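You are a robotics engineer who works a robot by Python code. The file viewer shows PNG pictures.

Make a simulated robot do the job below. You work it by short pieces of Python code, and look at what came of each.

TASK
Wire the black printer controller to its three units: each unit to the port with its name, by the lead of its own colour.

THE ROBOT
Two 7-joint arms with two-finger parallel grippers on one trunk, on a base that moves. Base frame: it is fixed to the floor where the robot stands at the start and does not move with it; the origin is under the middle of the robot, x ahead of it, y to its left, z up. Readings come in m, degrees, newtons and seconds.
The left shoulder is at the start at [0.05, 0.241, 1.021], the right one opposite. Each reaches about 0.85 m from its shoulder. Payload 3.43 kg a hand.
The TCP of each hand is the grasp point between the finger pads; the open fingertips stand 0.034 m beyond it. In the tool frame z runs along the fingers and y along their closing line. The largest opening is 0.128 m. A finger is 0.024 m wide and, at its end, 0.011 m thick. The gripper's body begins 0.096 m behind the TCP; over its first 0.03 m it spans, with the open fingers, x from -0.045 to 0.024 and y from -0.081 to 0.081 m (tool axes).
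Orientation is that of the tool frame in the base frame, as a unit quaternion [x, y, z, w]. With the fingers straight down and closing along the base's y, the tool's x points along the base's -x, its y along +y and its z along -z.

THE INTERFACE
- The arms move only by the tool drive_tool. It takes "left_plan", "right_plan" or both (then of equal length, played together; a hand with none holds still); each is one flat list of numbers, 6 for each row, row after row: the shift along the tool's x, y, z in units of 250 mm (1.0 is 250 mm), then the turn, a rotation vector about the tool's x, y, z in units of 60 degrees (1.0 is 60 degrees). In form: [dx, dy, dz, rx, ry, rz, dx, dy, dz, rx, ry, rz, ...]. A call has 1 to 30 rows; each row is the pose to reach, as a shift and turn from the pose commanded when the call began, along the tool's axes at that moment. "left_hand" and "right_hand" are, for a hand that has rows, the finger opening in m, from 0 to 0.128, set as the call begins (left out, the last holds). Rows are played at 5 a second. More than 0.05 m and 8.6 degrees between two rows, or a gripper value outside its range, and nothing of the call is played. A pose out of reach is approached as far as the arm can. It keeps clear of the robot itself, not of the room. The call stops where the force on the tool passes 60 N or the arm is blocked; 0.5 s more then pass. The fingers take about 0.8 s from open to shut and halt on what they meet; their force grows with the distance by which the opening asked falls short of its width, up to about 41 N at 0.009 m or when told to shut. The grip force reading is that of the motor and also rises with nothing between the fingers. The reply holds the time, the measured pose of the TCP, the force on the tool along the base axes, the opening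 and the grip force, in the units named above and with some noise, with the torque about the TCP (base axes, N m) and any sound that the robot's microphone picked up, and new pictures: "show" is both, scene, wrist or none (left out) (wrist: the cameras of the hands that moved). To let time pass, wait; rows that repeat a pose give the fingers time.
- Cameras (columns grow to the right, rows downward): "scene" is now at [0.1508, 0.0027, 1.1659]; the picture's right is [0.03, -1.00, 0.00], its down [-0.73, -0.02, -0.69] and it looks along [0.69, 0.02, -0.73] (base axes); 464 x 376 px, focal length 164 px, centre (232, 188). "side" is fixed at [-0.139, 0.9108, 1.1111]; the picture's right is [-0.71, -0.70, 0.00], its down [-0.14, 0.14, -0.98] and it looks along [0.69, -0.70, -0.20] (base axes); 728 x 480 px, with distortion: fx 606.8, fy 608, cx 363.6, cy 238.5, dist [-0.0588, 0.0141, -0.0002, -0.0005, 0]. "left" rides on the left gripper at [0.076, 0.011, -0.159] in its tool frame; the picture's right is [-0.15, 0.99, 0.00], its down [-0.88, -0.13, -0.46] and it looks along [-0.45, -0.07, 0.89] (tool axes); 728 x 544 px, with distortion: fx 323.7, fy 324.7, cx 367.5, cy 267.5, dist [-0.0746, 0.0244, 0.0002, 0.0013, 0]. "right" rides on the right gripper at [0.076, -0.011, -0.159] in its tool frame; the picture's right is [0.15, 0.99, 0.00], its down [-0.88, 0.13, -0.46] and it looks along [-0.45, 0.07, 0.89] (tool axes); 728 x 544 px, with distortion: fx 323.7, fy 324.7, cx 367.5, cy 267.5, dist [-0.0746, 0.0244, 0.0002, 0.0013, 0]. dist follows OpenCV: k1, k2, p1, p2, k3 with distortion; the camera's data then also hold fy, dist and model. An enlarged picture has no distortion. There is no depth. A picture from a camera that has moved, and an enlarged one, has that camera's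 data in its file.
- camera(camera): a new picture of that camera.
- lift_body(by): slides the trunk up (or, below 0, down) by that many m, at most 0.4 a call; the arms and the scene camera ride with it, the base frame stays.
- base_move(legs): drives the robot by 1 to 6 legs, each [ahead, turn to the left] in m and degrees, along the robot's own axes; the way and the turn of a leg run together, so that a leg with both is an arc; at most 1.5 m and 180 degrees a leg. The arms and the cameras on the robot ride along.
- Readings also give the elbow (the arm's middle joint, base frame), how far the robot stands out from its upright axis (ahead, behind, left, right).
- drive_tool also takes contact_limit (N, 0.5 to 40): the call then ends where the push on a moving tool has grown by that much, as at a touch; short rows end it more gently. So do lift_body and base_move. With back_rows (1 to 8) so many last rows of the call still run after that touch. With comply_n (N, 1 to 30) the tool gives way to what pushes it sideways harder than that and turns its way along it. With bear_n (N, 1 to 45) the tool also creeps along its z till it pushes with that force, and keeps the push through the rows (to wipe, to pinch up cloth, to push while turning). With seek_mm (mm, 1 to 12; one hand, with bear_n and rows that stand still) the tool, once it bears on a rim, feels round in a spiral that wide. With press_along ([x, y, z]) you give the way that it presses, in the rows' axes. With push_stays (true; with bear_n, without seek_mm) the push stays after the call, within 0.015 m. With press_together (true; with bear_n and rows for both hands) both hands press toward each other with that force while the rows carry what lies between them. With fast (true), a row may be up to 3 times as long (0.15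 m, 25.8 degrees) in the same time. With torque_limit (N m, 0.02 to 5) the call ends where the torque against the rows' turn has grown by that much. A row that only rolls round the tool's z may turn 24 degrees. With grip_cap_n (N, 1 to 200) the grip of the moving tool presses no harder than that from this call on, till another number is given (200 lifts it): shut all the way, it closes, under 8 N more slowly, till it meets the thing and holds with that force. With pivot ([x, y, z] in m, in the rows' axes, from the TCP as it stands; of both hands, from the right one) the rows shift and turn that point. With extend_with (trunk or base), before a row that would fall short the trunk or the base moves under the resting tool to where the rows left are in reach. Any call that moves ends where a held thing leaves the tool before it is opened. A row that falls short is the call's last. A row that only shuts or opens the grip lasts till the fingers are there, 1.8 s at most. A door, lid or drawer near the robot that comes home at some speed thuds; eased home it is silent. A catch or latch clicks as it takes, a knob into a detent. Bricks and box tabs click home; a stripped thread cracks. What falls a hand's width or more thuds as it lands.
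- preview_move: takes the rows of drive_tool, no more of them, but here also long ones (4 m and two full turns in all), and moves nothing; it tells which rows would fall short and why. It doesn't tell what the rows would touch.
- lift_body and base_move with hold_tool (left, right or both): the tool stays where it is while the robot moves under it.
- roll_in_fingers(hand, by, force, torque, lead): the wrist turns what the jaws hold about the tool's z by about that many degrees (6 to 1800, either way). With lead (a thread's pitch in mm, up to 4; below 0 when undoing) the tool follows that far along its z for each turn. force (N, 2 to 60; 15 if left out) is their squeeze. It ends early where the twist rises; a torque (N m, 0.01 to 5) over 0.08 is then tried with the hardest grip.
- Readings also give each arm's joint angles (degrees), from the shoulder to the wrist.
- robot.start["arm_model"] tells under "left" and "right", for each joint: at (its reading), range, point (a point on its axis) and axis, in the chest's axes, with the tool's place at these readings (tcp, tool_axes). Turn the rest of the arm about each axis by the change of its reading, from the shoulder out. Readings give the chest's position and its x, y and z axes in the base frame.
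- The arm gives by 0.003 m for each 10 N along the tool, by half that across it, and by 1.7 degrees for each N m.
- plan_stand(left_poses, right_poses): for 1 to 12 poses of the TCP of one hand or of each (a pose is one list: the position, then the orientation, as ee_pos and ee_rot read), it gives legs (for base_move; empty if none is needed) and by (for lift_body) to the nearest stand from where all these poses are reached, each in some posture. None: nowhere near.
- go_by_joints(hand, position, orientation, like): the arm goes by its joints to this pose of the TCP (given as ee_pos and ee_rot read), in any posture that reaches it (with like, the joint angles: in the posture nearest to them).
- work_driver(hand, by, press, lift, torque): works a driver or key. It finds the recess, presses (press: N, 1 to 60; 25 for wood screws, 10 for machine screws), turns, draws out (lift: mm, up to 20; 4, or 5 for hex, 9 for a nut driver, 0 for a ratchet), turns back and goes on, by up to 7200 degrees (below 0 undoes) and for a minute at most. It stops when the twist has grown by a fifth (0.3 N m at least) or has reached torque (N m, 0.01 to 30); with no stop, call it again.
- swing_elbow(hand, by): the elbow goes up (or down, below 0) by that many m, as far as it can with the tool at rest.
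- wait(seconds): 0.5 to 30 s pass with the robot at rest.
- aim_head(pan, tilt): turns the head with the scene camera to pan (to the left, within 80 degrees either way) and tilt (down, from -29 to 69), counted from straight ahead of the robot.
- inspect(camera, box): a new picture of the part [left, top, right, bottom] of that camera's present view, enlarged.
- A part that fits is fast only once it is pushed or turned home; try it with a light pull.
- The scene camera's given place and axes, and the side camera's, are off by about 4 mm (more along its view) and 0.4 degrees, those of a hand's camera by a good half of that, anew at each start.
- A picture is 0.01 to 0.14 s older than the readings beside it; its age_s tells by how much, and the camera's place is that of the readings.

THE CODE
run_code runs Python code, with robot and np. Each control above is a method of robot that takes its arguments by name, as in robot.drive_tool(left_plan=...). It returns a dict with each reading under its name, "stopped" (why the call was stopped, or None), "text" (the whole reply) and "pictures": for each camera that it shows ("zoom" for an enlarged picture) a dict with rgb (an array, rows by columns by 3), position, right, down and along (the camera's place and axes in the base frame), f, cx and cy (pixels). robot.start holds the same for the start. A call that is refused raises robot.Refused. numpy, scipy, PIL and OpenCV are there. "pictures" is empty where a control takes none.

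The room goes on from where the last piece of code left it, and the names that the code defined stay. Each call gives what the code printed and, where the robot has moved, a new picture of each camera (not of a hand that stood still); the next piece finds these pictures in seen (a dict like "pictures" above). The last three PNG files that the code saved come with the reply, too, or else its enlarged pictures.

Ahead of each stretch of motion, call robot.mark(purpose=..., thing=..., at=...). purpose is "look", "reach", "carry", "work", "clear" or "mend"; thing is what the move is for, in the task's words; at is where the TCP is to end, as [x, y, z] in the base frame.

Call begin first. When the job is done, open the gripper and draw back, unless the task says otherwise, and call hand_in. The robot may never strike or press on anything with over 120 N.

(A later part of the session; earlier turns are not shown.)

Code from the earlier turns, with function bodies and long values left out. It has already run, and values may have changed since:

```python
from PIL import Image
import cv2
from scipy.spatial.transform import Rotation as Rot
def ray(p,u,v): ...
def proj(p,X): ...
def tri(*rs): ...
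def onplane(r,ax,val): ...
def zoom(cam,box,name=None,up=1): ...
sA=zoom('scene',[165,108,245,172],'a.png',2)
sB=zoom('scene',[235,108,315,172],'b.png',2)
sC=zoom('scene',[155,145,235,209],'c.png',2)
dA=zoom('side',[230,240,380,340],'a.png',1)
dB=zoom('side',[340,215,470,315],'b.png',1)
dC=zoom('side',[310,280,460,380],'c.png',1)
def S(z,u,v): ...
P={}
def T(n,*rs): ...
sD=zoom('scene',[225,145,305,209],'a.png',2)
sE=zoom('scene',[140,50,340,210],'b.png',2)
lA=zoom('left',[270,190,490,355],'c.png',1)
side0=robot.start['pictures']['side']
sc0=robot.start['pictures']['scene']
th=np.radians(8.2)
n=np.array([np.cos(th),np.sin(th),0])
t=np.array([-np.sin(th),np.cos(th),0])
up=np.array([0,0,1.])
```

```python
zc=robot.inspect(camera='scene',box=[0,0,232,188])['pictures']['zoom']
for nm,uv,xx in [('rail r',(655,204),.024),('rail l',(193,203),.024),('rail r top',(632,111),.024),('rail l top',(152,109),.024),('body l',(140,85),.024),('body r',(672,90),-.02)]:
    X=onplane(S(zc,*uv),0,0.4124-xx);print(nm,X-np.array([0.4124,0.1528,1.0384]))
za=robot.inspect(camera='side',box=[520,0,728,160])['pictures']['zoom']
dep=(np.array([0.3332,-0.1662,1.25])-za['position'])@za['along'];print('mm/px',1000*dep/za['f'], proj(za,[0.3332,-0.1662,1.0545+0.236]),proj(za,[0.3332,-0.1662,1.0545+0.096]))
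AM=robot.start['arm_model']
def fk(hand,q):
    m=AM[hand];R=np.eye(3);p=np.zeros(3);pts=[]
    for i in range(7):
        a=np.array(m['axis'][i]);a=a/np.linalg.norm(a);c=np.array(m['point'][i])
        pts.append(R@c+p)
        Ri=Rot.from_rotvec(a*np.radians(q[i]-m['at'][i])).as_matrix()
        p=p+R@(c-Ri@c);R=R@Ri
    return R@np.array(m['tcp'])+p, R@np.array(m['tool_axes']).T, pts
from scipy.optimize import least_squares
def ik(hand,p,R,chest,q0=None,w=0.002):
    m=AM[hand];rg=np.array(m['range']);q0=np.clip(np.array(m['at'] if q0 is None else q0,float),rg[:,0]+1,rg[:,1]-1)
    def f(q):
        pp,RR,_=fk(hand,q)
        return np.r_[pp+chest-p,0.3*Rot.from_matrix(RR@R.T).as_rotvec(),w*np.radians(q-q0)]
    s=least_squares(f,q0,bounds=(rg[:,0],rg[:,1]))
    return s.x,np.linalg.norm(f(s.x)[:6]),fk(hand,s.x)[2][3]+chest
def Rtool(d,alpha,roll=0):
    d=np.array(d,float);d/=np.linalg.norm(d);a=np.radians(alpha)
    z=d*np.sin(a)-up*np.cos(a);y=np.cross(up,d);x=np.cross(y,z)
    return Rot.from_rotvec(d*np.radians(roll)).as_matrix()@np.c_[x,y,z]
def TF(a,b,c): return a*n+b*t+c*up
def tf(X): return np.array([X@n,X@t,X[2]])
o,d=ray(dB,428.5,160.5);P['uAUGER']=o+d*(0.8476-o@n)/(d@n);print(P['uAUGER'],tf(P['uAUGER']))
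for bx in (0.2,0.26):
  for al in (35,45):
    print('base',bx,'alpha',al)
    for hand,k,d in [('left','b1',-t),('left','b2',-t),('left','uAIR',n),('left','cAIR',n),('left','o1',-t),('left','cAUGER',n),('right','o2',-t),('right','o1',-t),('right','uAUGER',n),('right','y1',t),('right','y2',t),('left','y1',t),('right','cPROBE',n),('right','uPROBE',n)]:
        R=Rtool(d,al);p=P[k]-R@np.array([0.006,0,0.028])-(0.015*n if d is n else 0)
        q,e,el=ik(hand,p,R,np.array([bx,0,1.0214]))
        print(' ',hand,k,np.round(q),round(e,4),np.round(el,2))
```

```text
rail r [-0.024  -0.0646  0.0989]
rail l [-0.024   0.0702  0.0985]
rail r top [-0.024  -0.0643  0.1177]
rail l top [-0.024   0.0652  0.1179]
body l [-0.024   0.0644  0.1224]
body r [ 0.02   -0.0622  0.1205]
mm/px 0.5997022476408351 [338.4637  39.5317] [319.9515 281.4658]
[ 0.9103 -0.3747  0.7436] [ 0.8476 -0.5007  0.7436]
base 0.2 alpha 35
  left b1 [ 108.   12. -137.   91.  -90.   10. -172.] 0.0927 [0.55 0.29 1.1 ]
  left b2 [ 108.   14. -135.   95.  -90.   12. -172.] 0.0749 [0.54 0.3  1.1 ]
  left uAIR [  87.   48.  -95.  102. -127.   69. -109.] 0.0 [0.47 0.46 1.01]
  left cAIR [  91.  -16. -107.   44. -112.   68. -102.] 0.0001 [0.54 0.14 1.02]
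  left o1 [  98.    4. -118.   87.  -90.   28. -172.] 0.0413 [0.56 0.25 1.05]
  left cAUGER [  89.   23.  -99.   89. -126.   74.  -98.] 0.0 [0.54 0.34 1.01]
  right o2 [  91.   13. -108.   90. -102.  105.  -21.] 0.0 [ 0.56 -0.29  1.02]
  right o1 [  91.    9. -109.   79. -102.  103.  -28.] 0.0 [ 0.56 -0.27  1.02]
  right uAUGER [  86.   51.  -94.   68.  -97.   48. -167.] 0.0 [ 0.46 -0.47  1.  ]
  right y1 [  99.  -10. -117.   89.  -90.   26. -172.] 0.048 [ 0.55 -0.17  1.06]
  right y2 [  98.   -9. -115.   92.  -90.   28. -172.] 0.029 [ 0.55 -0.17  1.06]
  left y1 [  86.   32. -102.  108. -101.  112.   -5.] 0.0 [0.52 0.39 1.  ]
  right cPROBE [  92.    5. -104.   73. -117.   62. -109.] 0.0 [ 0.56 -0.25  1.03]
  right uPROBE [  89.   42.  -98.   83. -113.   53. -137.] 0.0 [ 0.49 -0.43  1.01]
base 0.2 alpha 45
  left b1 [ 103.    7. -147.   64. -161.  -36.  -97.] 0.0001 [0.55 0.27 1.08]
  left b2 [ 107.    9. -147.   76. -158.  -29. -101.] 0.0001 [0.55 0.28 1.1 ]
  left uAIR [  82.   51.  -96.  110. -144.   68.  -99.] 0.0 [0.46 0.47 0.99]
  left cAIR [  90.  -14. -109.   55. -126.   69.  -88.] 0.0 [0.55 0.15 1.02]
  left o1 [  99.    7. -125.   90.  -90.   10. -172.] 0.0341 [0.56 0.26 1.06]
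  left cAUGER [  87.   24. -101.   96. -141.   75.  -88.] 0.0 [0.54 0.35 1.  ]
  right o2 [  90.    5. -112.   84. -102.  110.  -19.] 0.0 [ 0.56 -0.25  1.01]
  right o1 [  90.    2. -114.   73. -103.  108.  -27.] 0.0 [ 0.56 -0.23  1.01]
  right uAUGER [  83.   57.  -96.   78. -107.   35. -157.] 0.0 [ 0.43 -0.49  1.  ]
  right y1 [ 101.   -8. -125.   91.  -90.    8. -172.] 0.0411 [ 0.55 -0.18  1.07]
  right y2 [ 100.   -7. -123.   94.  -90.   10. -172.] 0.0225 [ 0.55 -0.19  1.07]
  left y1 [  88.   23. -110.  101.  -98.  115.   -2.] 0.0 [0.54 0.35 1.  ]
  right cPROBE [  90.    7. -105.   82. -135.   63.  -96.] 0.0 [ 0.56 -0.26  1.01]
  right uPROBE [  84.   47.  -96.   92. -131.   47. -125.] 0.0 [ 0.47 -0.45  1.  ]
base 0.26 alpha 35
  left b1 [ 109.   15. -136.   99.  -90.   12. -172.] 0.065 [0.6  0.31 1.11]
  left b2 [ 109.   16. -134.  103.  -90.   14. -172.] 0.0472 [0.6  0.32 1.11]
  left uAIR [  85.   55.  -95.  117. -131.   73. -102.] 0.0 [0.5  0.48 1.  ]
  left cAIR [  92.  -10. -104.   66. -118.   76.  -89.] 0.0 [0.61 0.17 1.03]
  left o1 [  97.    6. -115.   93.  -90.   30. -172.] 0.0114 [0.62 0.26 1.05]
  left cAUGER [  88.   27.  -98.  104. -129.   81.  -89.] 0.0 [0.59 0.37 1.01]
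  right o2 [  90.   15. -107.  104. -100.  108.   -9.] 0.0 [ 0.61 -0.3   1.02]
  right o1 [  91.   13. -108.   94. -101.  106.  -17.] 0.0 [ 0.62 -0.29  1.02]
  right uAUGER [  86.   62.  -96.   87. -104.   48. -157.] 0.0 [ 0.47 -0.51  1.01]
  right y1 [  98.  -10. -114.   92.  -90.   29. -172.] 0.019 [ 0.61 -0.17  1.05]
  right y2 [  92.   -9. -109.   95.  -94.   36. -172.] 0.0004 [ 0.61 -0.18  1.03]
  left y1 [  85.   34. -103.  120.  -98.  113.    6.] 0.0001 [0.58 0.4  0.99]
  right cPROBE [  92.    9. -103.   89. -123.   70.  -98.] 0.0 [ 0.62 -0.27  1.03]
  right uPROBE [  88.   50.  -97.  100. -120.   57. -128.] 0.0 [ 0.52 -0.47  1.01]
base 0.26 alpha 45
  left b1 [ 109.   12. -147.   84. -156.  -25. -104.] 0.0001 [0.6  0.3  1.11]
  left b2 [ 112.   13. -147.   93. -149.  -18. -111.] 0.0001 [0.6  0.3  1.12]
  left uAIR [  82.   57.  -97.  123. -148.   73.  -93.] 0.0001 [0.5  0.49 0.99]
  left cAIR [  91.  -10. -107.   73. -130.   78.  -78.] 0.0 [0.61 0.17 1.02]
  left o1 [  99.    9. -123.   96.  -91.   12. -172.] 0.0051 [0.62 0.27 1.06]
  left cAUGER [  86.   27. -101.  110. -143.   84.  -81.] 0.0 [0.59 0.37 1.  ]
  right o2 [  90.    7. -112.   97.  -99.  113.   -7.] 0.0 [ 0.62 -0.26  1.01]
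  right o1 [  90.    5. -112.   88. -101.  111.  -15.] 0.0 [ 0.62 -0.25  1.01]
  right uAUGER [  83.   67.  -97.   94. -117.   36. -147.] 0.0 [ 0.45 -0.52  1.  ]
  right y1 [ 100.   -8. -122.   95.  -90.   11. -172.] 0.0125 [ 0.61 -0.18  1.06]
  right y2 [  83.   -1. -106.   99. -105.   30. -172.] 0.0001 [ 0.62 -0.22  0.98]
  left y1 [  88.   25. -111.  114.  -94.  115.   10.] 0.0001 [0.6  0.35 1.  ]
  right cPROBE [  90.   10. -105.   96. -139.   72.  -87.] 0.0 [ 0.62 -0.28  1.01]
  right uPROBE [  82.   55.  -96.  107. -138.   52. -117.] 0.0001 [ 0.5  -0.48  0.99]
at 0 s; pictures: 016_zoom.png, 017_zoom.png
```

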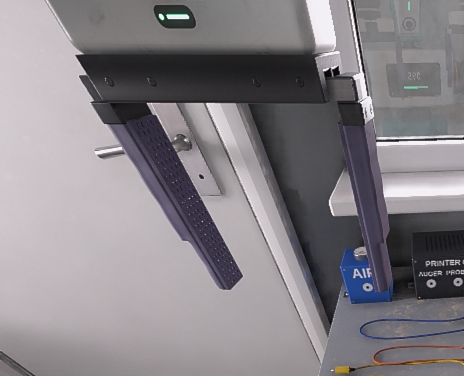

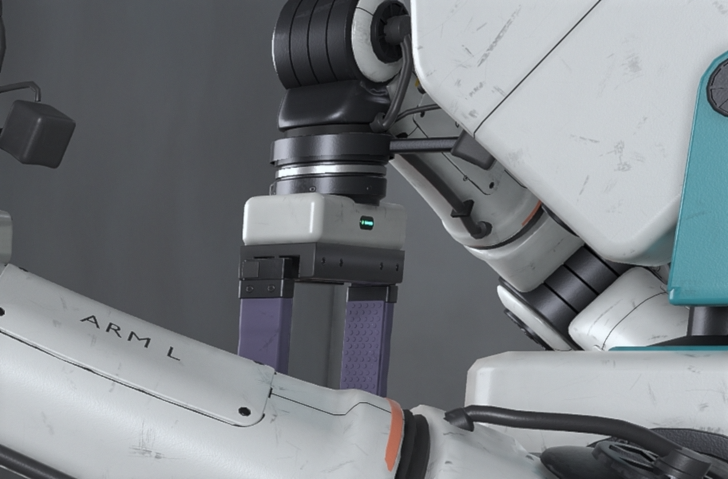

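```python
def ik_el(hand,p,R,chest,elz,q0=None):
    m=AM[hand];rg=np.array(m['range'])
    q0=np.array([60,15,-60,95,-140,50,-100.]) if q0 is None else np.clip(np.array(q0,float),rg[:,0]+.1,rg[:,1]-.1)
    def f(q):
        pp,RR,pts=fk(hand,q)
        return np.r_[pp+chest-p,0.3*Rot.from_matrix(RR@R.T).as_rotvec(),0.05*(pts[3][2]+chest[2]-elz)]
    s=least_squares(f,q0,bounds=(rg[:,0],rg[:,1]))
    return s.x,np.linalg.norm(f(s.x)[:6]),fk(hand,s.x)[2][3]+chest
for bx,dz in ((0.25,0),(0.25,-0.08)):
  for al in (40,):
    print('base',bx,dz,'alpha',al)
    for hand,k,d in [('left','b2',-t),('left','b1',-t+0.12*n),('left','uAIR',n),('left','cAIR',n),('right','b1',-t),('right','o2',-t),('right','cAUGER',n),('right','uAUGER',n),('right','y2',t),('right','uPROBE',n)]:
        R=Rtool(d,al);p=P[k]-R@np.array([0.006,0,0.028])-(0.015*n if d is n else 0)
        for elz in (0.86,0.92,0.98):
            q,e,el=ik_el(hand,p,R,np.array([bx,0,1.0214+dz]),elz)
            print(' ',hand,k,np.round(q),round(e,4),np.round(el,2))
```

```text
base 0.25 0 alpha 40
  left b2 [ 113.   10. -147.   90. -164.  -20.  -93.] 0.0008 [0.59 0.28 1.13]
  left b2 [ 113.   10. -147.   90. -164.  -20.  -93.] 0.0006 [0.59 0.28 1.13]
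  left b2 [ 113.   10. -147.   90. -164.  -20.  -93.] 0.0004 [0.59 0.28 1.13]
  left b1 [ 104.   20. -131.   97.  -91.   13. -172.] 0.0444 [0.59 0.33 1.08]
  left b1 [ 105.   20. -131.   97.  -91.   12. -172.] 0.0444 [0.59 0.33 1.08]
  left b1 [ 105.   20. -132.   97.  -90.   12. -172.] 0.0443 [0.59 0.33 1.08]
  left uAIR [  42.   45.  -45.  118. -151.   89. -123.] 0.0 [0.46 0.45 0.86]
  left uAIR [  58.   52.  -65.  118. -145.   82. -111.] 0.0 [0.48 0.47 0.92]
  left uAIR [  78.   55.  -89.  118. -140.   75. -102.] 0.0 [0.49 0.48 0.98]
  left cAIR [  64.  -12.  -68.   67. -164.   92. -108.] 0.0001 [0.57 0.16 0.9 ]
  left cAIR [  69.  -10.  -75.   67. -155.   90. -102.] 0.0 [0.58 0.17 0.92]
  left cAIR [  82.   -9.  -93.   67. -136.   83.  -91.] 0.0 [0.6  0.17 0.98]
  right b1 [  76.  -23.  -85.   30. -135.  111.  -49.] 0.0064 [ 0.57 -0.1   0.95]
  right b1 [  77.  -23.  -88.   30. -132.  110.  -49.] 0.0063 [ 0.57 -0.1   0.96]
  right b1 [  78.  -23.  -91.   30. -128.  110.  -48.] 0.0063 [ 0.57 -0.1   0.96]
  right o2 [  85.   12. -104.   99. -104.  115.  -11.] 0.0004 [ 0.61 -0.29  0.99]
  right o2 [  85.   12. -104.   99. -104.  115.  -11.] 0.0002 [ 0.61 -0.29  0.99]
  right o2 [  85.   12. -104.   99. -104.  115.  -11.] 0.0 [ 0.61 -0.29  0.99]
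  right cAUGER [  58.   -6.  -64.   81. -164.   90. -121.] 0.0 [ 0.56 -0.19  0.87]
  right cAUGER [  70.   -2.  -79.   81. -149.   84. -109.] 0.0 [ 0.59 -0.21  0.92]
  right cAUGER [  83.   -1.  -94.   81. -136.   77.  -99.] 0.0 [ 0.61 -0.22  0.98]
  right uAUGER [  39.   48.  -25.   88. -130.   69. -172.] 0.0 [ 0.45 -0.46  0.87]
  right uAUGER [  51.   58.  -48.   88. -120.   58. -164.] 0.0 [ 0.45 -0.49  0.92]
  right uAUGER [  74.   63.  -81.   88. -112.   47. -157.] 0.0 [ 0.45 -0.51  0.98]
  right y2 [  89.   -4. -108.   97.  -99.   32. -172.] 0.004 [ 0.61 -0.2   1.01]
  right y2 [  91.   -5. -110.   97.  -98.   30. -172.] 0.0033 [ 0.61 -0.19  1.02]
  right y2 [  93.   -6. -112.   96.  -95.   28. -172.] 0.0024 [ 0.61 -0.19  1.03]
  right uPROBE [  46.   40.  -41.  102. -142.   76. -148.] 0.0 [ 0.49 -0.43  0.86]
  right uPROBE [  60.   48.  -63.  102. -135.   67. -137.] 0.0 [ 0.5  -0.46  0.92]
  right uPROBE [  78.   51.  -87.  102. -129.   58. -128.] 0.0 [ 0.51 -0.47  0.98]
base 0.25 -0.08 alpha 40
  left b2 [ 125.   10. -147.   94. -164.  -25.  -87.] 0.0057 [0.56 0.29 1.1 ]
  left b2 [ 125.   10. -147.   94. -164.  -25.  -87.] 0.0057 [0.56 0.29 1.1 ]
  left b2 [ 125.   10. -147.   94. -164.  -25.  -87.] 0.0057 [0.56 0.29 1.1 ]
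  left b1 [ 105.   27. -115.  102.  -91.   29. -172.] 0.0534 [0.58 0.37 1.01]
  left b1 [ 105.   27. -116.  102.  -90.   29. -172.] 0.0533 [0.58 0.37 1.01]
  left b1 [ 106.   27. -116.  102.  -90.   28. -172.] 0.0533 [0.58 0.37 1.01]
  left uAIR [  64.   51.  -57.  119. -136.   93. -116.] 0.0 [0.49 0.47 0.86]
  left uAIR [  83.   55.  -79.  119. -129.   84. -108.] 0.0 [0.49 0.48 0.92]
  left uAIR [ 103.   55. -103.  119. -124.   74. -101.] 0.0 [0.49 0.48 0.98]
  left cAIR [  72.  -13.  -64.   69. -158.   99. -110.] 0.0 [0.59 0.15 0.86]
  left cAIR [  85.   -9.  -82.   69. -137.   92.  -98.] 0.0 [0.6  0.17 0.92]
  left cAIR [  98.   -9.  -98.   69. -120.   82.  -90.] 0.0 [0.6  0.17 0.98]
  right b1 [  88.  -23.  -94.   31. -118.  115.  -50.] 0.0007 [ 0.58 -0.1   0.93]
  right b1 [  88.  -23.  -94.   31. -118.  115.  -50.] 0.0007 [ 0.58 -0.1   0.93]
  right b1 [  91.  -23. -101.   32. -109.  113.  -48.] 0.0012 [ 0.58 -0.1   0.94]
  right o2 [  99.   13. -105.  102.  -91.  115.  -12.] 0.0003 [ 0.6  -0.29  0.99]
  right o2 [ 100.   13. -105.  102.  -91.  115.  -12.] 0.0002 [ 0.6  -0.29  0.99]
  right o2 [ 100.   13. -105.  102.  -91.  115.  -12.] 0.0 [ 0.6  -0.29  0.99]
  right cAUGER [  73.   -4.  -68.   83. -148.   94. -116.] 0.0 [ 0.6  -0.2   0.86]
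  right cAUGER [  86.   -1.  -83.   83. -134.   86. -106.] 0.0 [ 0.61 -0.22  0.92]
  right cAUGER [  98.   -1.  -97.   83. -121.   76.  -98.] 0.0 [ 0.61 -0.22  0.98]
  right uAUGER [  59.   57.  -43.   90. -117.   70. -165.] 0.0 [ 0.46 -0.49  0.86]
  right uAUGER [  80.   64.  -75.   90. -107.   58. -160.] 0.0 [ 0.45 -0.51  0.92]
  right uAUGER [ 107.   63. -111.   90.  -97.   46. -156.] 0.0 [ 0.45 -0.51  0.98]
  right y2 [  94.   -2.  -98.  101.  -94.   42. -172.] 0.0072 [ 0.61 -0.21  0.96]
  right y2 [  96.   -2. -100.  101.  -92.   39. -172.] 0.0069 [ 0.61 -0.21  0.97]
  right y2 [  98.   -3. -101.  101.  -90.   37. -172.] 0.0068 [ 0.61 -0.21  0.98]
  right uPROBE [  66.   47.  -56.  103. -128.   78. -141.] 0.0 [ 0.51 -0.46  0.86]
  right uPROBE [  83.   52.  -79.  103. -121.   68. -133.] 0.0 [ 0.51 -0.47  0.92]
  right uPROBE [ 102.   51. -103.  103. -115.   57. -127.] 0.0 [ 0.51 -0.47  0.98]
at 0 s; pictures: none, as the robot has not moved
```

```python
SZ={'scene':(464,376),'side':(728,480),'left':(728,544),'right':(728,544)}
def zoom_at(cam,X,k=6,p=None):
    if p is None: p=robot.camera(camera=cam)['pictures'][cam]
    u,v=proj(p,X);W,H=SZ[cam];w,h=W/k/2,H/k/2
    if not(0<u<W and 0<v<H): return None
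    u=min(max(u,w),W-w);v=min(max(v,h),H-h)
    return robot.inspect(camera=cam,box=[int(round(u-w)),int(round(v-h)),int(round(u+w)),int(round(v+h))])['pictures']['zoom']
HUE={'b':(100,120),'o':(4,16),'y':(20,32)}
def find(z,X,kind):
    u,v=proj(z,X);dep=(X-z['position'])@z['along'];s=z['f']/dep
    r=int(s*0.028);H,W=z['rgb'].shape[:2]
    x0,y0,x1,y1=max(int(u)-r,0),max(int(v)-r,0),min(int(u)+r,W),min(int(v)+r,H)
    U=4;c=cv2.resize(np.ascontiguousarray(z['rgb'][y0:y1,x0:x1]),None,fx=U,fy=U,interpolation=cv2.INTER_CUBIC)
    c=cv2.GaussianBlur(c,(0,0),2);hsv=cv2.cvtColor(c,cv2.COLOR_RGB2HSV)
    if kind=='ring':
        g=c.min(2).astype(float);hi=np.percentile(g,96);lo=np.percentile(g,30);m=(g>(hi+lo)/2)
        ko=int(s*U*0.002)|1
    else:
        a,b=HUE[kind];m=(hsv[...,0]>=a)&(hsv[...,0]<=b)&(hsv[...,1]>110);ko=int(s*U*0.006)|1
    m=m.astype(np.uint8)
    if kind!='ring':
        mo=cv2.morphologyEx(m,cv2.MORPH_OPEN,cv2.getStructuringElement(cv2.MORPH_ELLIPSE,(ko,ko)))
        m=m&cv2.dilate(mo,cv2.getStructuringElement(cv2.MORPH_ELLIPSE,(ko,ko)))
    else: m=cv2.morphologyEx(m,cv2.MORPH_OPEN,cv2.getStructuringElement(cv2.MORPH_ELLIPSE,(ko,ko)))
    cs,_=cv2.findContours(m,cv2.RETR_EXTERNAL,cv2.CHAIN_APPROX_NONE);best=None
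    for cc in cs:
        h=cv2.convexHull(cc);M=cv2.moments(h)
        if M['m00']<(s*U*0.009)**2: continue
        cu,cv_=M['m10']/M['m00'],M['m01']/M['m00'];d=np.hypot(x0+cu/U-u,y0+cv_/U-v)
        if best is None or d<best[0]: best=(d,cu,cv_,h)
    if best is None: return None,cv2.resize(c,(180,180))
    cv2.polylines(c,[best[3]],True,(0,255,0),max(1,c.shape[0]//180));cv2.circle(c,(int(best[1]),int(best[2])),max(2,c.shape[0]//90),(255,0,0),-1)
    return (x0+(best[1]+.5)/U,y0+(best[2]+.5)/U),cv2.resize(c,(180,180),interpolation=cv2.INTER_AREA)
def sheet(tiles,name,cols=6):
    while len(tiles)%cols: tiles.append(np.zeros_like(tiles[0]))
    Image.fromarray(np.vstack([np.hstack(tiles[i:i+cols]) for i in range(0,len(tiles),cols)])).save(name)
SOCK=['uAIR','cAUGER','cPROBE','cFAN','cAIR','uPROBE','uAUGER'];PL=['b1','b2','o1','o2','y1','y2']
def survey(cam,names,tag):
    p=robot.camera(camera=cam)['pictures'][cam];out={};tiles=[]
    for k in names:
        z=zoom_at(cam,P[k],6 if cam in('scene','side') else 3,p)
        if z is None: continue
        uv,tile=find(z,P[k],'ring' if k in SOCK else k[0])
        cv2.putText(tile,cam+' '+k,(2,14),0,0.5,(255,255,0),1);tiles.append(tile)
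        if uv is not None:
            out[(tag,cam,k)]=dict(pos=np.array(z['position']),R=np.c_[z['right'],z['down'],z['along']],xy=np.array([(uv[0]-z['cx'])/z['f'],(uv[1]-z['cy'])/z['f']]))
    return out,tiles
P['uAUGER'][2]=0.747
OBS={};tl=[]
for cam,names in(('scene',SOCK[:-1]+PL),('side',SOCK+PL),('left',['y1','y2']),('right',['y2'])):
    o,ti=survey(cam,names,0);OBS.update(o);tl+=ti
sheet(tl,'a.png')
```

```text
at 0 s; pictures: a.png
```

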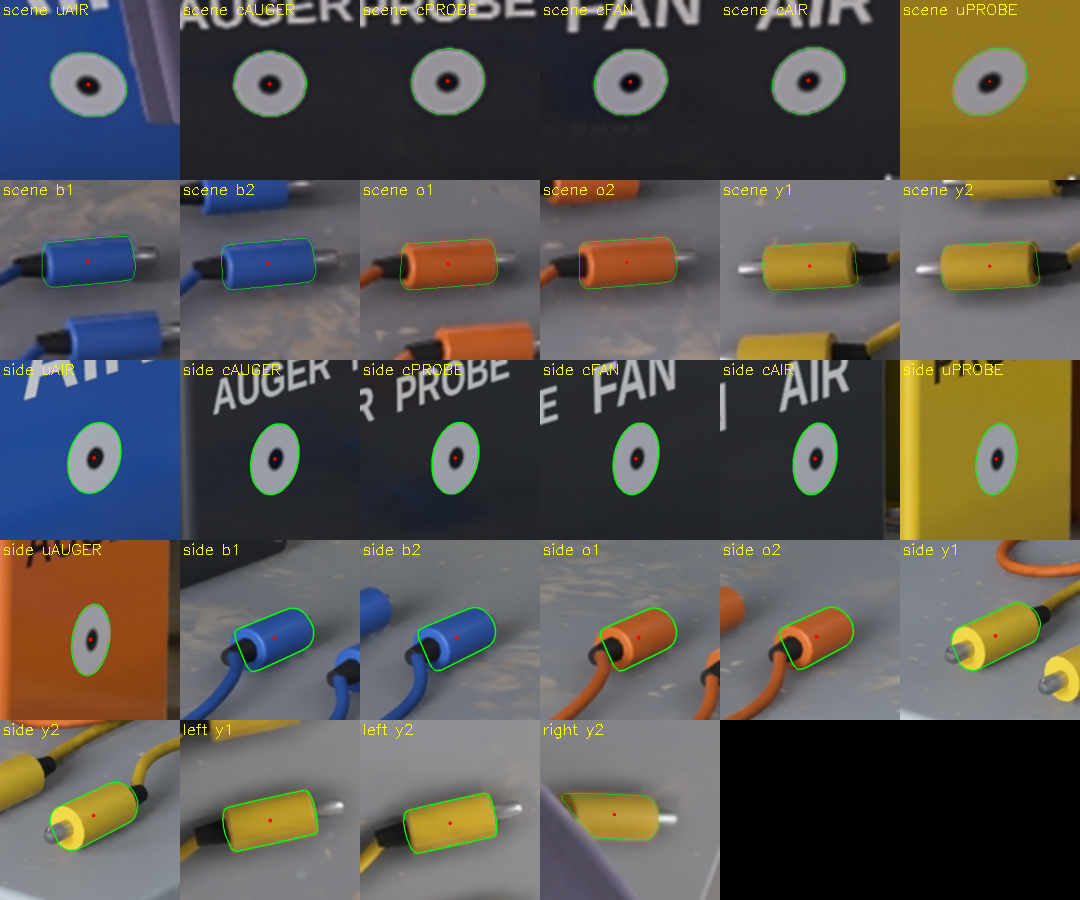

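```python
del OBS[(0,'right','y2')]
FL=np.diag([-1.,-1,1])
for bx in (0.22,0.27):
    print('base',bx)
    for hand,k,d,al,fl in [('left','b1',-t+0.14*n,48,1),('left','b2',-t,48,1),('left','o1',-t,48,1),('left','uAIR',n,48,1),('left','cAIR',n,48,1),('left','cAUGER',n,48,1),('right','o2',-t,48,1),('right','o2',-t,38,0),('right','uAUGER',n,48,1),('right','uAUGER',n,38,0),('right','y1',t,48,1),('right','y2',t,48,1),('right','cPROBE',n,48,1),('right','uPROBE',n,48,1)]:
        R=Rtool(d,al);p=P[k]-R@np.array([0.006,0,0.028])-(0.02*n if d is n else 0)
        if fl:R=R@FL
        for elz in (0.96,1.06):
            q,e,el=ik_el(hand,p,R,np.array([bx,0,1.0214]),elz,[85,15,-95,95,-110,60,(60 if k!='o2' else 150) if fl else -100])
            print(' ',hand,k,fl,np.round(q),round(e,4),np.round(el,2))
```

```text
base 0.22
  left b1 1 [ 78.  29. -95.  80. -70.  35. -39.] 0.0 [0.55 0.37 0.96]
  left b1 1 [ 100.   19. -132.   80.   -7.   19.  -78.] 0.0 [0.57 0.33 1.06]
  left b2 1 [ 78.  30. -96.  83. -66.  38. -47.] 0.0 [0.54 0.38 0.96]
  left b2 1 [ 100.   21. -132.   83.   -8.   23.  -83.] 0.0 [0.56 0.34 1.06]
  left o1 1 [ 79.  16. -99.  87. -87.  30. -18.] 0.0 [0.57 0.31 0.96]
  left o1 1 [  99.    7. -128.   87.  -30.   10.  -52.] 0.0 [0.58 0.26 1.06]
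  left uAIR 1 [  72.   54.  -86.  117. -152.   73.   81.] 0.0 [0.46 0.48 0.96]
  left uAIR 1 [ 103.   48. -124.  117. -147.   62.  101.] 0.0 [0.49 0.46 1.06]
  left cAIR 1 [  78.  -10.  -93.   65. -148.   82.   90.] 0.0 [0.57 0.17 0.96]
  left cAIR 1 [ 100.  -17. -124.   65. -117.   65.  106.] 0.0 [0.56 0.14 1.06]
  left cAUGER 1 [  78.   26.  -93.  104. -151.   84.   91.] 0.0 [0.55 0.36 0.96]
  left cAUGER 1 [  99.   21. -118.  104. -138.   71.  109.] 0.0 [0.56 0.34 1.06]
  right o2 1 [  88.    5. -111.   87. -104.  115.  164.] 0.0001 [ 0.58 -0.25  1.  ]
  right o2 1 [  99.   -2. -126.   87.  -89.  101.  166.] 0.0 [ 0.58 -0.21  1.06]
  right o2 0 [  83.   13. -100.   93. -109.  115.  -19.] 0.0001 [ 0.57 -0.29  0.98]
  right o2 0 [  99.    8. -119.   93.  -92.   98.  -15.] 0.0 [ 0.58 -0.27  1.06]
  right uAUGER 1 [  66.   62.  -73.   87. -119.   39.   25.] 0.0 [ 0.42 -0.51  0.96]
  right uAUGER 1 [ 107.   57. -132.   87. -114.   20.   44.] 0.0 [ 0.45 -0.49  1.06]
  right uAUGER 0 [  69.   56.  -69.   79. -112.   54. -164.] 0.0 [ 0.45 -0.49  0.96]
  right uAUGER 0 [ 105.   54. -125.   79.  -91.   33. -158.] 0.0 [ 0.46 -0.48  1.06]
  right y1 1 [  79.    1. -102.   85.  -82.   31.  -24.] 0.0 [ 0.57 -0.23  0.96]
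  right y1 1 [  99.   -8. -126.   85.  -21.   12.  -62.] 0.0 [ 0.57 -0.18  1.06]
  right y2 1 [  79.    2. -103.   93.  -95.   30.   -9.] 0.0 [ 0.57 -0.23  0.96]
  right y2 1 [  99.   -7. -124.   93.  -57.    8.  -26.] 0.0 [ 0.57 -0.19  1.06]
  right cPROBE 1 [  79.   11.  -93.   91. -149.   73.   82.] 0.0 [ 0.57 -0.28  0.96]
  right cPROBE 1 [  99.    5. -118.   91. -135.   60.  100.] 0.0 [ 0.58 -0.25  1.06]
  right uPROBE 1 [  72.   51.  -84.  101. -141.   52.   56.] 0.0 [ 0.47 -0.47  0.96]
  right uPROBE 1 [ 103.   46. -125.  101. -140.   38.   79.] 0.0 [ 0.49 -0.45  1.06]
base 0.27
  left b1 1 [ 77.  34. -96.  93. -84.  31. -24.] 0.0 [0.58 0.4  0.96]
  left b1 1 [ 100.   26. -129.   93.  -32.   12.  -57.] 0.0 [0.6  0.36 1.06]
  left b2 1 [ 77.  35. -97.  96. -77.  34. -34.] 0.0 [0.58 0.4  0.96]
  left b2 1 [ 100.   26. -129.   96.  -26.   15.  -68.] 0.0 [0.6  0.36 1.06]
  left o1 1 [  79.   18. -101.   98. -104.   29.    1.] 0.0 [0.61 0.32 0.96]
  left o1 1 [  99.   10. -126.   98.  -96.    7.   13.] 0.0 [0.63 0.28 1.06]
  left uAIR 1 [  70.   58.  -87.  128. -155.   78.   86.] 0.0 [0.49 0.49 0.96]
  left uAIR 1 [ 104.   52. -127.  128. -151.   68.  105.] 0.0 [0.52 0.48 1.06]
  left cAIR 1 [  79.   -8.  -95.   77. -148.   89.   97.] 0.0 [0.62 0.18 0.96]
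  left cAIR 1 [  99.  -14. -118.   77. -123.   74.  113.] 0.0 [0.61 0.15 1.06]
  left cAUGER 1 [  78.   28.  -95.  114. -152.   90.   97.] 0.0 [0.6  0.37 0.96]
  left cAUGER 1 [  99.   22. -118.  114. -141.   79.  115.] 0.0 [0.61 0.34 1.06]
  right o2 1 [ 113.  -13. -140.   97.  -71.   84.  172.] 0.0011 [ 0.6  -0.16  1.12]
  right o2 1 [ 113.  -14. -140.   97.  -71.   84.  172.] 0.0004 [ 0.6  -0.16  1.13]
  right o2 0 [  85.   14. -103.  104. -103.  115.   -8.] 0.0001 [ 0.62 -0.3   0.99]
  right o2 0 [  99.    9. -118.  104.  -91.  100.   -6.] 0.0 [ 0.63 -0.27  1.06]
  right uAUGER 1 [  56.   70.  -65.  100. -124.   41.   31.] 0.0 [ 0.43 -0.53  0.96]
  right uAUGER 1 [ 112.   66. -136.  100. -127.   23.   54.] 0.0 [ 0.46 -0.52  1.06]
  right uAUGER 0 [  62.   65.  -65.   93. -115.   55. -158.] 0.0 [ 0.46 -0.51  0.96]
  right uAUGER 0 [ 109.   62. -127.   93. -102.   35. -149.] 0.0 [ 0.47 -0.51  1.06]
  right y1 1 [  79.    1. -104.   95.  -98.   29.   -5.] 0.0 [ 0.62 -0.23  0.96]
  right y1 1 [  99.   -7. -124.   95.  -72.    7.  -11.] 0.0 [ 0.62 -0.19  1.06]
  right y2 1 [  80.    1. -105.  102. -111.   30.   10.] 0.0 [ 0.62 -0.23  0.96]
  right y2 1 [  99.   -7. -122.  102. -123.    9.   40.] 0.0 [ 0.62 -0.18  1.06]
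  right cPROBE 1 [  79.   12.  -95.  101. -151.   80.   88.] 0.0 [ 0.62 -0.29  0.96]
  right cPROBE 1 [  99.    7. -116.  101. -139.   68.  106.] 0.0 [ 0.63 -0.26  1.06]
  right uPROBE 1 [  70.   57.  -83.  113. -145.   56.   62.] 0.0 [ 0.49 -0.49  0.96]
  right uPROBE 1 [ 104.   52. -126.  113. -147.   44.   85.] 0.0 [ 0.52 -0.48  1.06]
at 0 s; pictures: none, as the robot has not moved
```

```python
robot.mark(purpose='reach',thing='blue lead',at=[0.642,0.153,1.038])
r=robot.base_move(legs=[[0.23,0]])
print(r['text'])
```

```text
time: 2.0
left_ee_pos: [0.6495, 0.1496, 1.0376]
left_ee_rot: [0.003, 1.0, 0.0, -0.001]
left_wrist_force: [-1.1, 0.7, 1.4]
left_ft_torque: [0.0, 0.01, -0.01]
left_width: 0.128
left_finger_force: 0.0
left_joint angles: [114.6, 33.0, -75.9, 92.5, -66.0, 115.2, -112.4]
left_elbow: [0.5305, 0.3909, 1.1379]
right_ee_pos: [0.5679, -0.1675, 1.0535]
right_ee_rot: [0.003, 1.0, 0.001, 0.0]
right_wrist_force: [0.4, -0.4, 0.1]
right_ft_torque: [0.02, 0.0, -0.01]
right_width: 0.1278
right_finger_force: 0.0
right_joint angles: [119.7, 39.5, -73.0, 106.3, -54.6, 115.2, -101.4]
right_elbow: [0.4968, -0.4266, 1.1512]
trunk travel left (down, up): [-0.193, 0.208]
robot x, y, heading: [0.2345, 0.001, -0.2]
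stands out: [0.458, 0.28, 0.461, 0.49]
chest position: [0.2351, 0.0014, 1.0216]
chest axes: [[1.0, -0.0058, -0.0001], [0.0058, 1.0, 0.0], [0.0001, 0.0, 1.0]]
head pan, tilt: [2.0, 46.7]
at 2 s; pictures: scene, right, left, side
```

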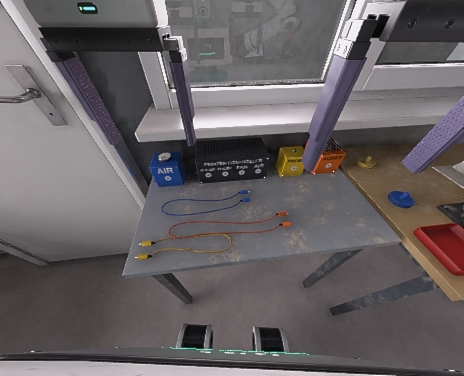

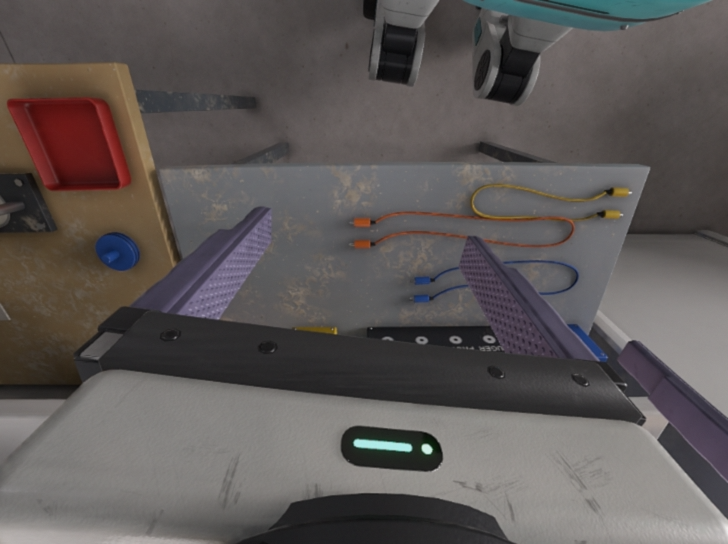

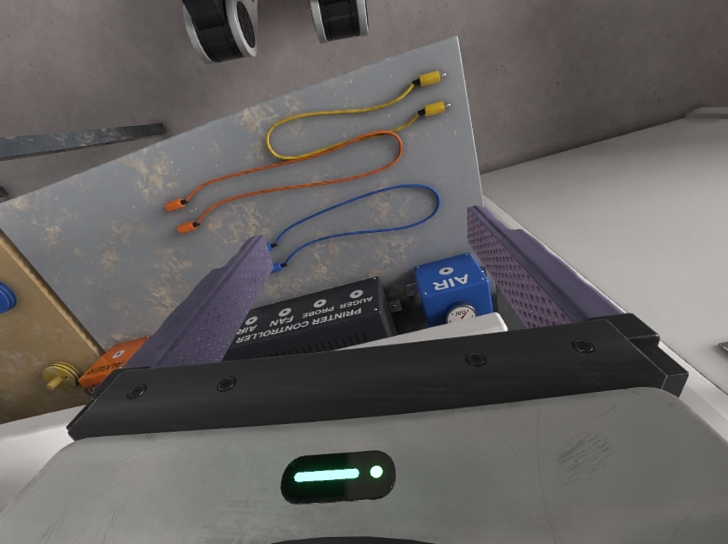

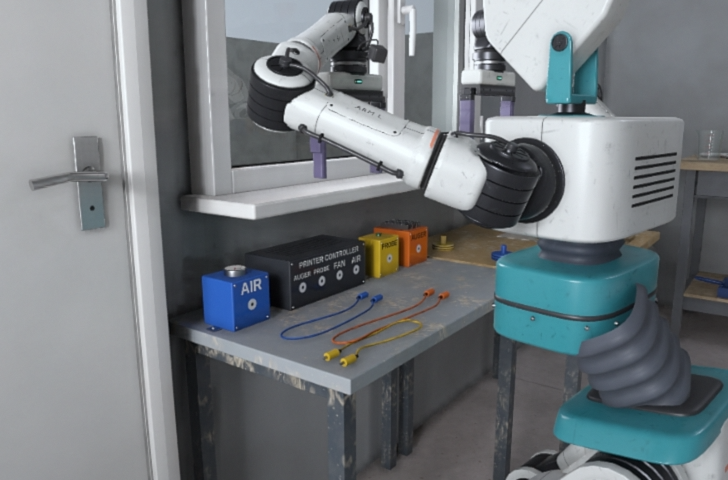

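```python
tl=[]
for cam,names in(('scene',SOCK+PL),('left',['uAIR','cAUGER','cPROBE','cFAN','cAIR','uAUGER','o1','o2','y1','y2']),('right',['cPROBE','cFAN']+PL)):
    o,ti=survey(cam,names,1);OBS.update(o);tl+=ti
sheet(tl,'a.png')
for i in range(4):
    c=robot.camera(camera='left');print(c.keys() if i==0 else '',c.get('left_ee_pos'),c['pictures']['left']['position'],c['pictures']['left']['along'])
zl1=zoom('left',[200,210,321,300]);zl2=zoom('left',[430,185,551,275])
zr1=zoom('right',[200,185,321,275]);zr2=zoom('right',[430,210,551,300])
Image.fromarray(np.hstack([zl1['rgb'],zl2['rgb']])).save('b.png')
Image.fromarray(np.hstack([zr1['rgb'],zr2['rgb']])).save('c.png')
```

```text
dict_keys(['stopped', 'text', 'taken', 'pictures']) None [0.5726 0.1628 1.1973] [ 0.4494 -0.0692 -0.8907]
 None [0.5726 0.1628 1.1973] [ 0.4494 -0.0692 -0.8907]
 None [0.5726 0.1628 1.1973] [ 0.4494 -0.0692 -0.8907]
 None [0.5726 0.1628 1.1973] [ 0.4494 -0.0692 -0.8907]
at 2 s; pictures: a.png, b.png, c.png
```

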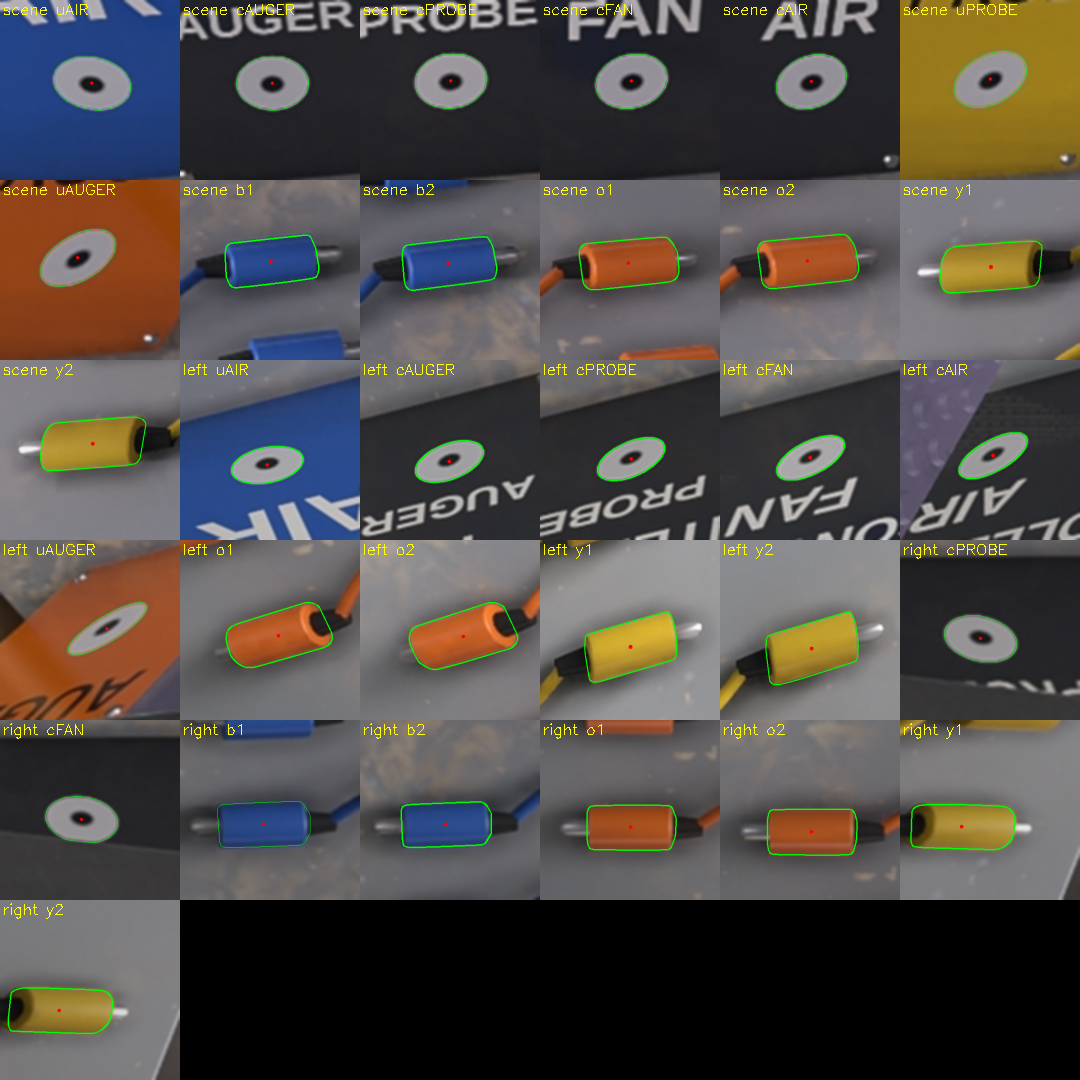

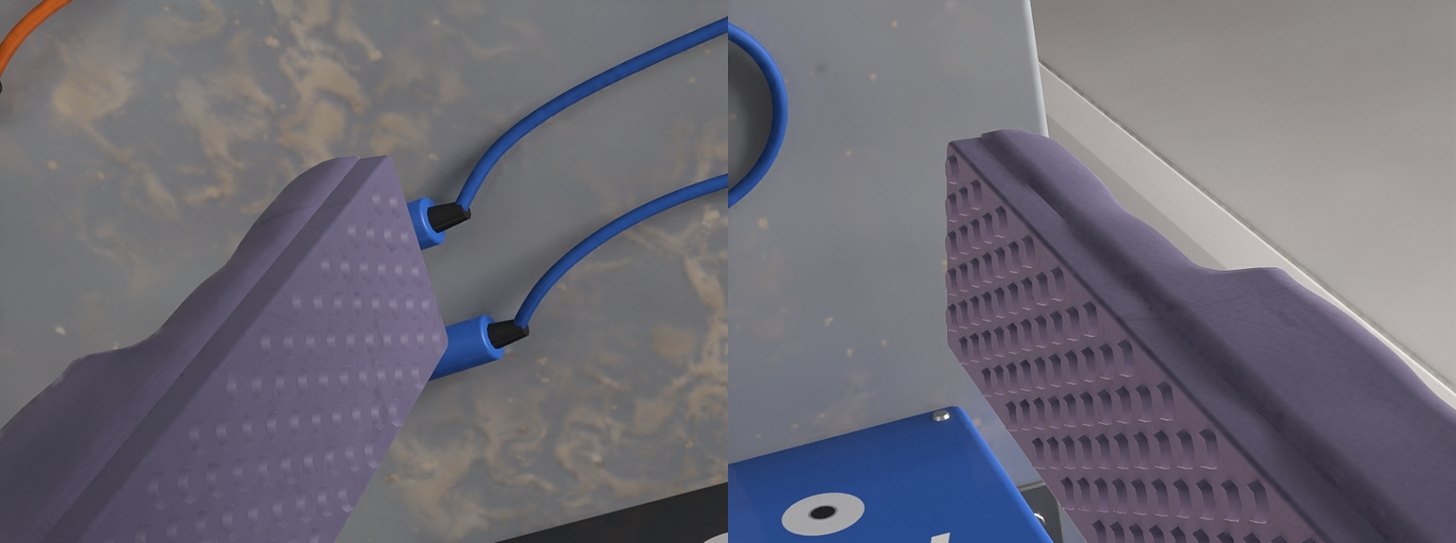

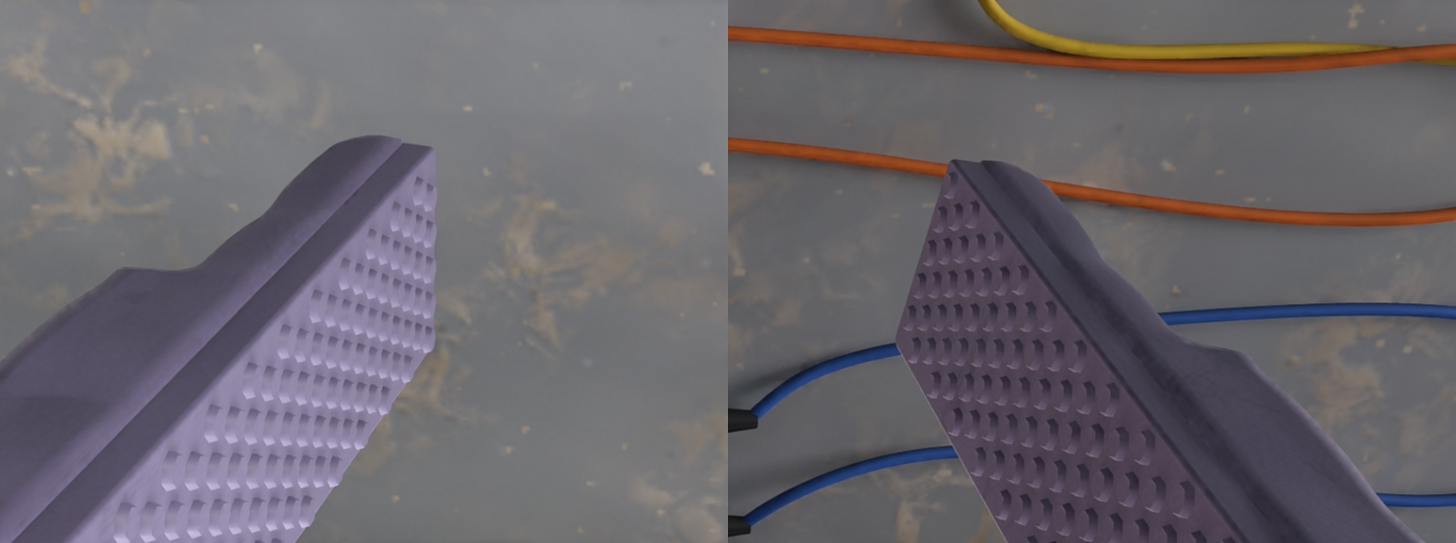

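```python
def pose(r,h): return np.array(r[h+'_ee_pos']),Rot.from_quat(r[h+'_ee_rot']).as_matrix()
for rr,pics in((robot.start,robot.start['pictures']),(r,seen)):
    for h in('left','right'):
        p,R=pose(rr,h);c=pics[h];print(h,R.T@(c['position']-p),R.T@c['right'],R.T@c['along'])
def mount(h):
    s=1 if h=='left' else -1
    az=np.radians(8.35)*s;ti=np.radians(27.12)
    al=np.array([-np.sin(ti)*np.cos(az),-np.sin(ti)*np.sin(az),np.cos(ti)]);ri=np.array([-np.sin(az),np.cos(az),0])
    return np.array([0.0762,0.0112*s,-0.159]),np.c_[ri,np.cross(al,ri),al]
MT={h:mount(h) for h in('left','right')}
def nxy(z,u,v): return np.array([(u-z['cx'])/z['f'],(v-z['cy'])/z['f']])
FING=[('left',(1,-1),nxy(zl1,388,155)),('left',(-1,-1),nxy(zl1,447,347)),('left',(1,1),nxy(zl2,220,141)),('left',(-1,1),nxy(zl2,220,343)),
('right',(1,-1),nxy(zr1,433,147)),('right',(-1,-1),nxy(zr1,433,349)),('right',(1,1),nxy(zr2,225,160)),('right',(-1,1),nxy(zr2,168,342))]
for h,s,xy in FING:
    o,Rc=MT[h];d=Rc@np.r_[xy,1];print(h,s,o+d*(0.034-o[2])/d[2])
CAMS=['scene','side','left','right']
def bundle(OBS,verbose=True):
    names=sorted({k[2] for k in OBS});views=sorted({k[:2] for k in OBS if k[1]!='side'},key=str)
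    def un(x):
        C={c:x[6*i:6*i+6] for i,c in enumerate(CAMS)};o=24
        V={v:x[o+6*i:o+6*i+6] for i,v in enumerate(views)};o+=6*len(views)
        return C,V,{k:x[o+3*i:o+3*i+3] for i,k in enumerate(names)}
    def f(x):
        C,V,X=un(x);res=[]
        for k,ob in OBS.items():
            e=C[k[1]]+V.get(k[:2],0);c=Rot.from_rotvec(e[3:]).inv().apply(ob['R'].T@(X[k[2]]-ob['pos'])-e[:3])
            res+=list((c[:2]-ob['xy']*c[2])/(0.0002 if k[2] in SOCK else 0.0004))
        for h,s,xy in FING:
            o,Rc=MT[h];e=C[h];c=Rot.from_rotvec(e[3:]).inv().apply(Rc.T@(np.array([0.0115*s[0],0.064*s[1],0.034])-o)-e[:3])
            res+=list((c[:2]-xy*c[2])/0.0006)
        for c in CAMS:
            k=1 if c in('scene','side') else 0.55
            res+=list(C[c][:3]/(k*np.array([.003,.003,.005])))+list(C[c][3:]/(k*0.005))
        for v in views: res+=list(V[v][:3]/0.0005)+list(V[v][3:]/0.001)
        zs=np.array([X[k][2] for k in names if k in SOCK]);res+=list((zs-zs.mean())/0.0002)
        zs=np.array([X[k][2] for k in names if k not in SOCK]);res+=list((zs-zs.mean())/0.0002)
        return np.array(res)
    s=least_squares(f,np.r_[np.zeros(24+6*len(views)),np.concatenate([P[k] for k in names])],x_scale=0.001)
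    C,V,X=un(s.x);sd=un(np.sqrt(np.diag(np.linalg.inv(s.jac.T@s.jac))))[2]
    if verbose:
        print('rms',np.sqrt(np.mean(s.fun**2)),np.abs(s.fun).max())
        for c in C: print(c,C[c][:3]*1000,np.degrees(C[c][3:]))
        for v in V: print(v,np.round(V[v][:3]*1000,2),np.round(np.degrees(V[v][3:]),2))
        for k in X: print(k,X[k],tf(X[k]),sd[k])
    return C,V,X
CAL,VW,X=bundle(OBS);P.update(X)
```

```text
left [ 0.0766  0.0133 -0.1595] [-0.1456  0.9894  0.0012] [-0.4512 -0.0675  0.8899]
right [ 0.0763 -0.0113 -0.1589] [0.146  0.9892 0.0019] [-0.4511  0.0649  0.8902]
left [ 0.0773  0.0127 -0.1595] [-0.1462  0.9893 -0.0003] [-0.4516 -0.0665  0.8898]
right [ 0.0753 -0.0114 -0.1598] [ 0.1459  0.9892 -0.0003] [-0.4506  0.0667  0.8902]
left (1, -1) [ 0.0113 -0.0658  0.034 ]
left (-1, -1) [-0.0125 -0.066   0.034 ]
left (1, 1) [0.0108 0.0637 0.034 ]
left (-1, 1) [-0.0124  0.0635  0.034 ]
right (1, -1) [ 0.0104 -0.0617  0.034 ]
right (-1, -1) [-0.0128 -0.0615  0.034 ]
right (1, 1) [0.0104 0.0637 0.034 ]
right (-1, 1) [-0.0122  0.0636  0.034 ]
rms 0.3901606547124334 1.846470832572535
scene [-0.5965 -0.1242  5.42  ] [-0.1752  0.0675  0.0993]
side [-2.5996  3.5481  2.0321] [ 0.0869 -0.1164  0.0882]
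left [ 1.0517 -0.7746  1.7308] [ 0.0143  0.0032 -0.2909]
right [-1.0135 -0.3174 -4.65  ] [0.1307 0.0429 0.1072]
(0, 'left') [-0.25  0.04  0.06] [-0.   -0.03 -0.  ]
(0, 'scene') [-0.03 -0.1  -0.12] [-0.    0.01 -0.  ]
(1, 'left') [ 0.14  0.3  -0.08] [-0.01  0.02 -0.05]
(1, 'right') [ 0.14 -0.32 -0.13] [0.03 0.02 0.01]
(1, 'scene') [0.01 0.09 0.17] [-0.01 -0.    0.01]
b1 [ 0.7981 -0.0325  0.7049] [ 0.7853 -0.146   0.7049] [0.0011 0.0007 0.0013]
b2 [ 0.76   -0.0393  0.705 ] [ 0.7466 -0.1473  0.705 ] [0.001  0.0007 0.0013]
cAIR [ 0.8751 -0.0863  0.7422] [ 0.8538 -0.2102  0.7422] [0.0012 0.0007 0.0013]
cAUGER [0.8475 0.1038 0.7422] [ 0.8537 -0.0181  0.7422] [0.0011 0.0006 0.0013]
cFAN [ 0.866  -0.0229  0.7422] [ 0.8538 -0.1462  0.7422] [0.0011 0.0007 0.0013]
cPROBE [0.8568 0.0404 0.7422] [ 0.8538 -0.0822  0.7422] [0.0011 0.0006 0.0013]
o1 [ 0.7044 -0.157   0.7049] [ 0.6748 -0.2558  0.7049] [0.0009 0.0007 0.0013]
o2 [ 0.6658 -0.1622  0.7049] [ 0.6358 -0.2555  0.7049] [0.0009 0.0007 0.0013]
uAIR [0.8262 0.2514 0.7423] [0.8536 0.131  0.7423] [0.0011 0.0008 0.0013]
uAUGER [ 0.9164 -0.3722  0.7423] [ 0.854  -0.4991  0.7423] [0.0014 0.0013 0.0013]
uPROBE [ 0.8959 -0.2288  0.7423] [ 0.8541 -0.3543  0.7423] [0.0013 0.0009 0.0013]
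y1 [0.5911 0.2537 0.7049] [0.6212 0.1668 0.7049] [0.0008 0.0007 0.0013]
y2 [0.5532 0.2497 0.7049] [0.5832 0.1683 0.7049] [0.0008 0.0007 0.0013]
at 2 s; pictures: none, as the robot has not moved
```

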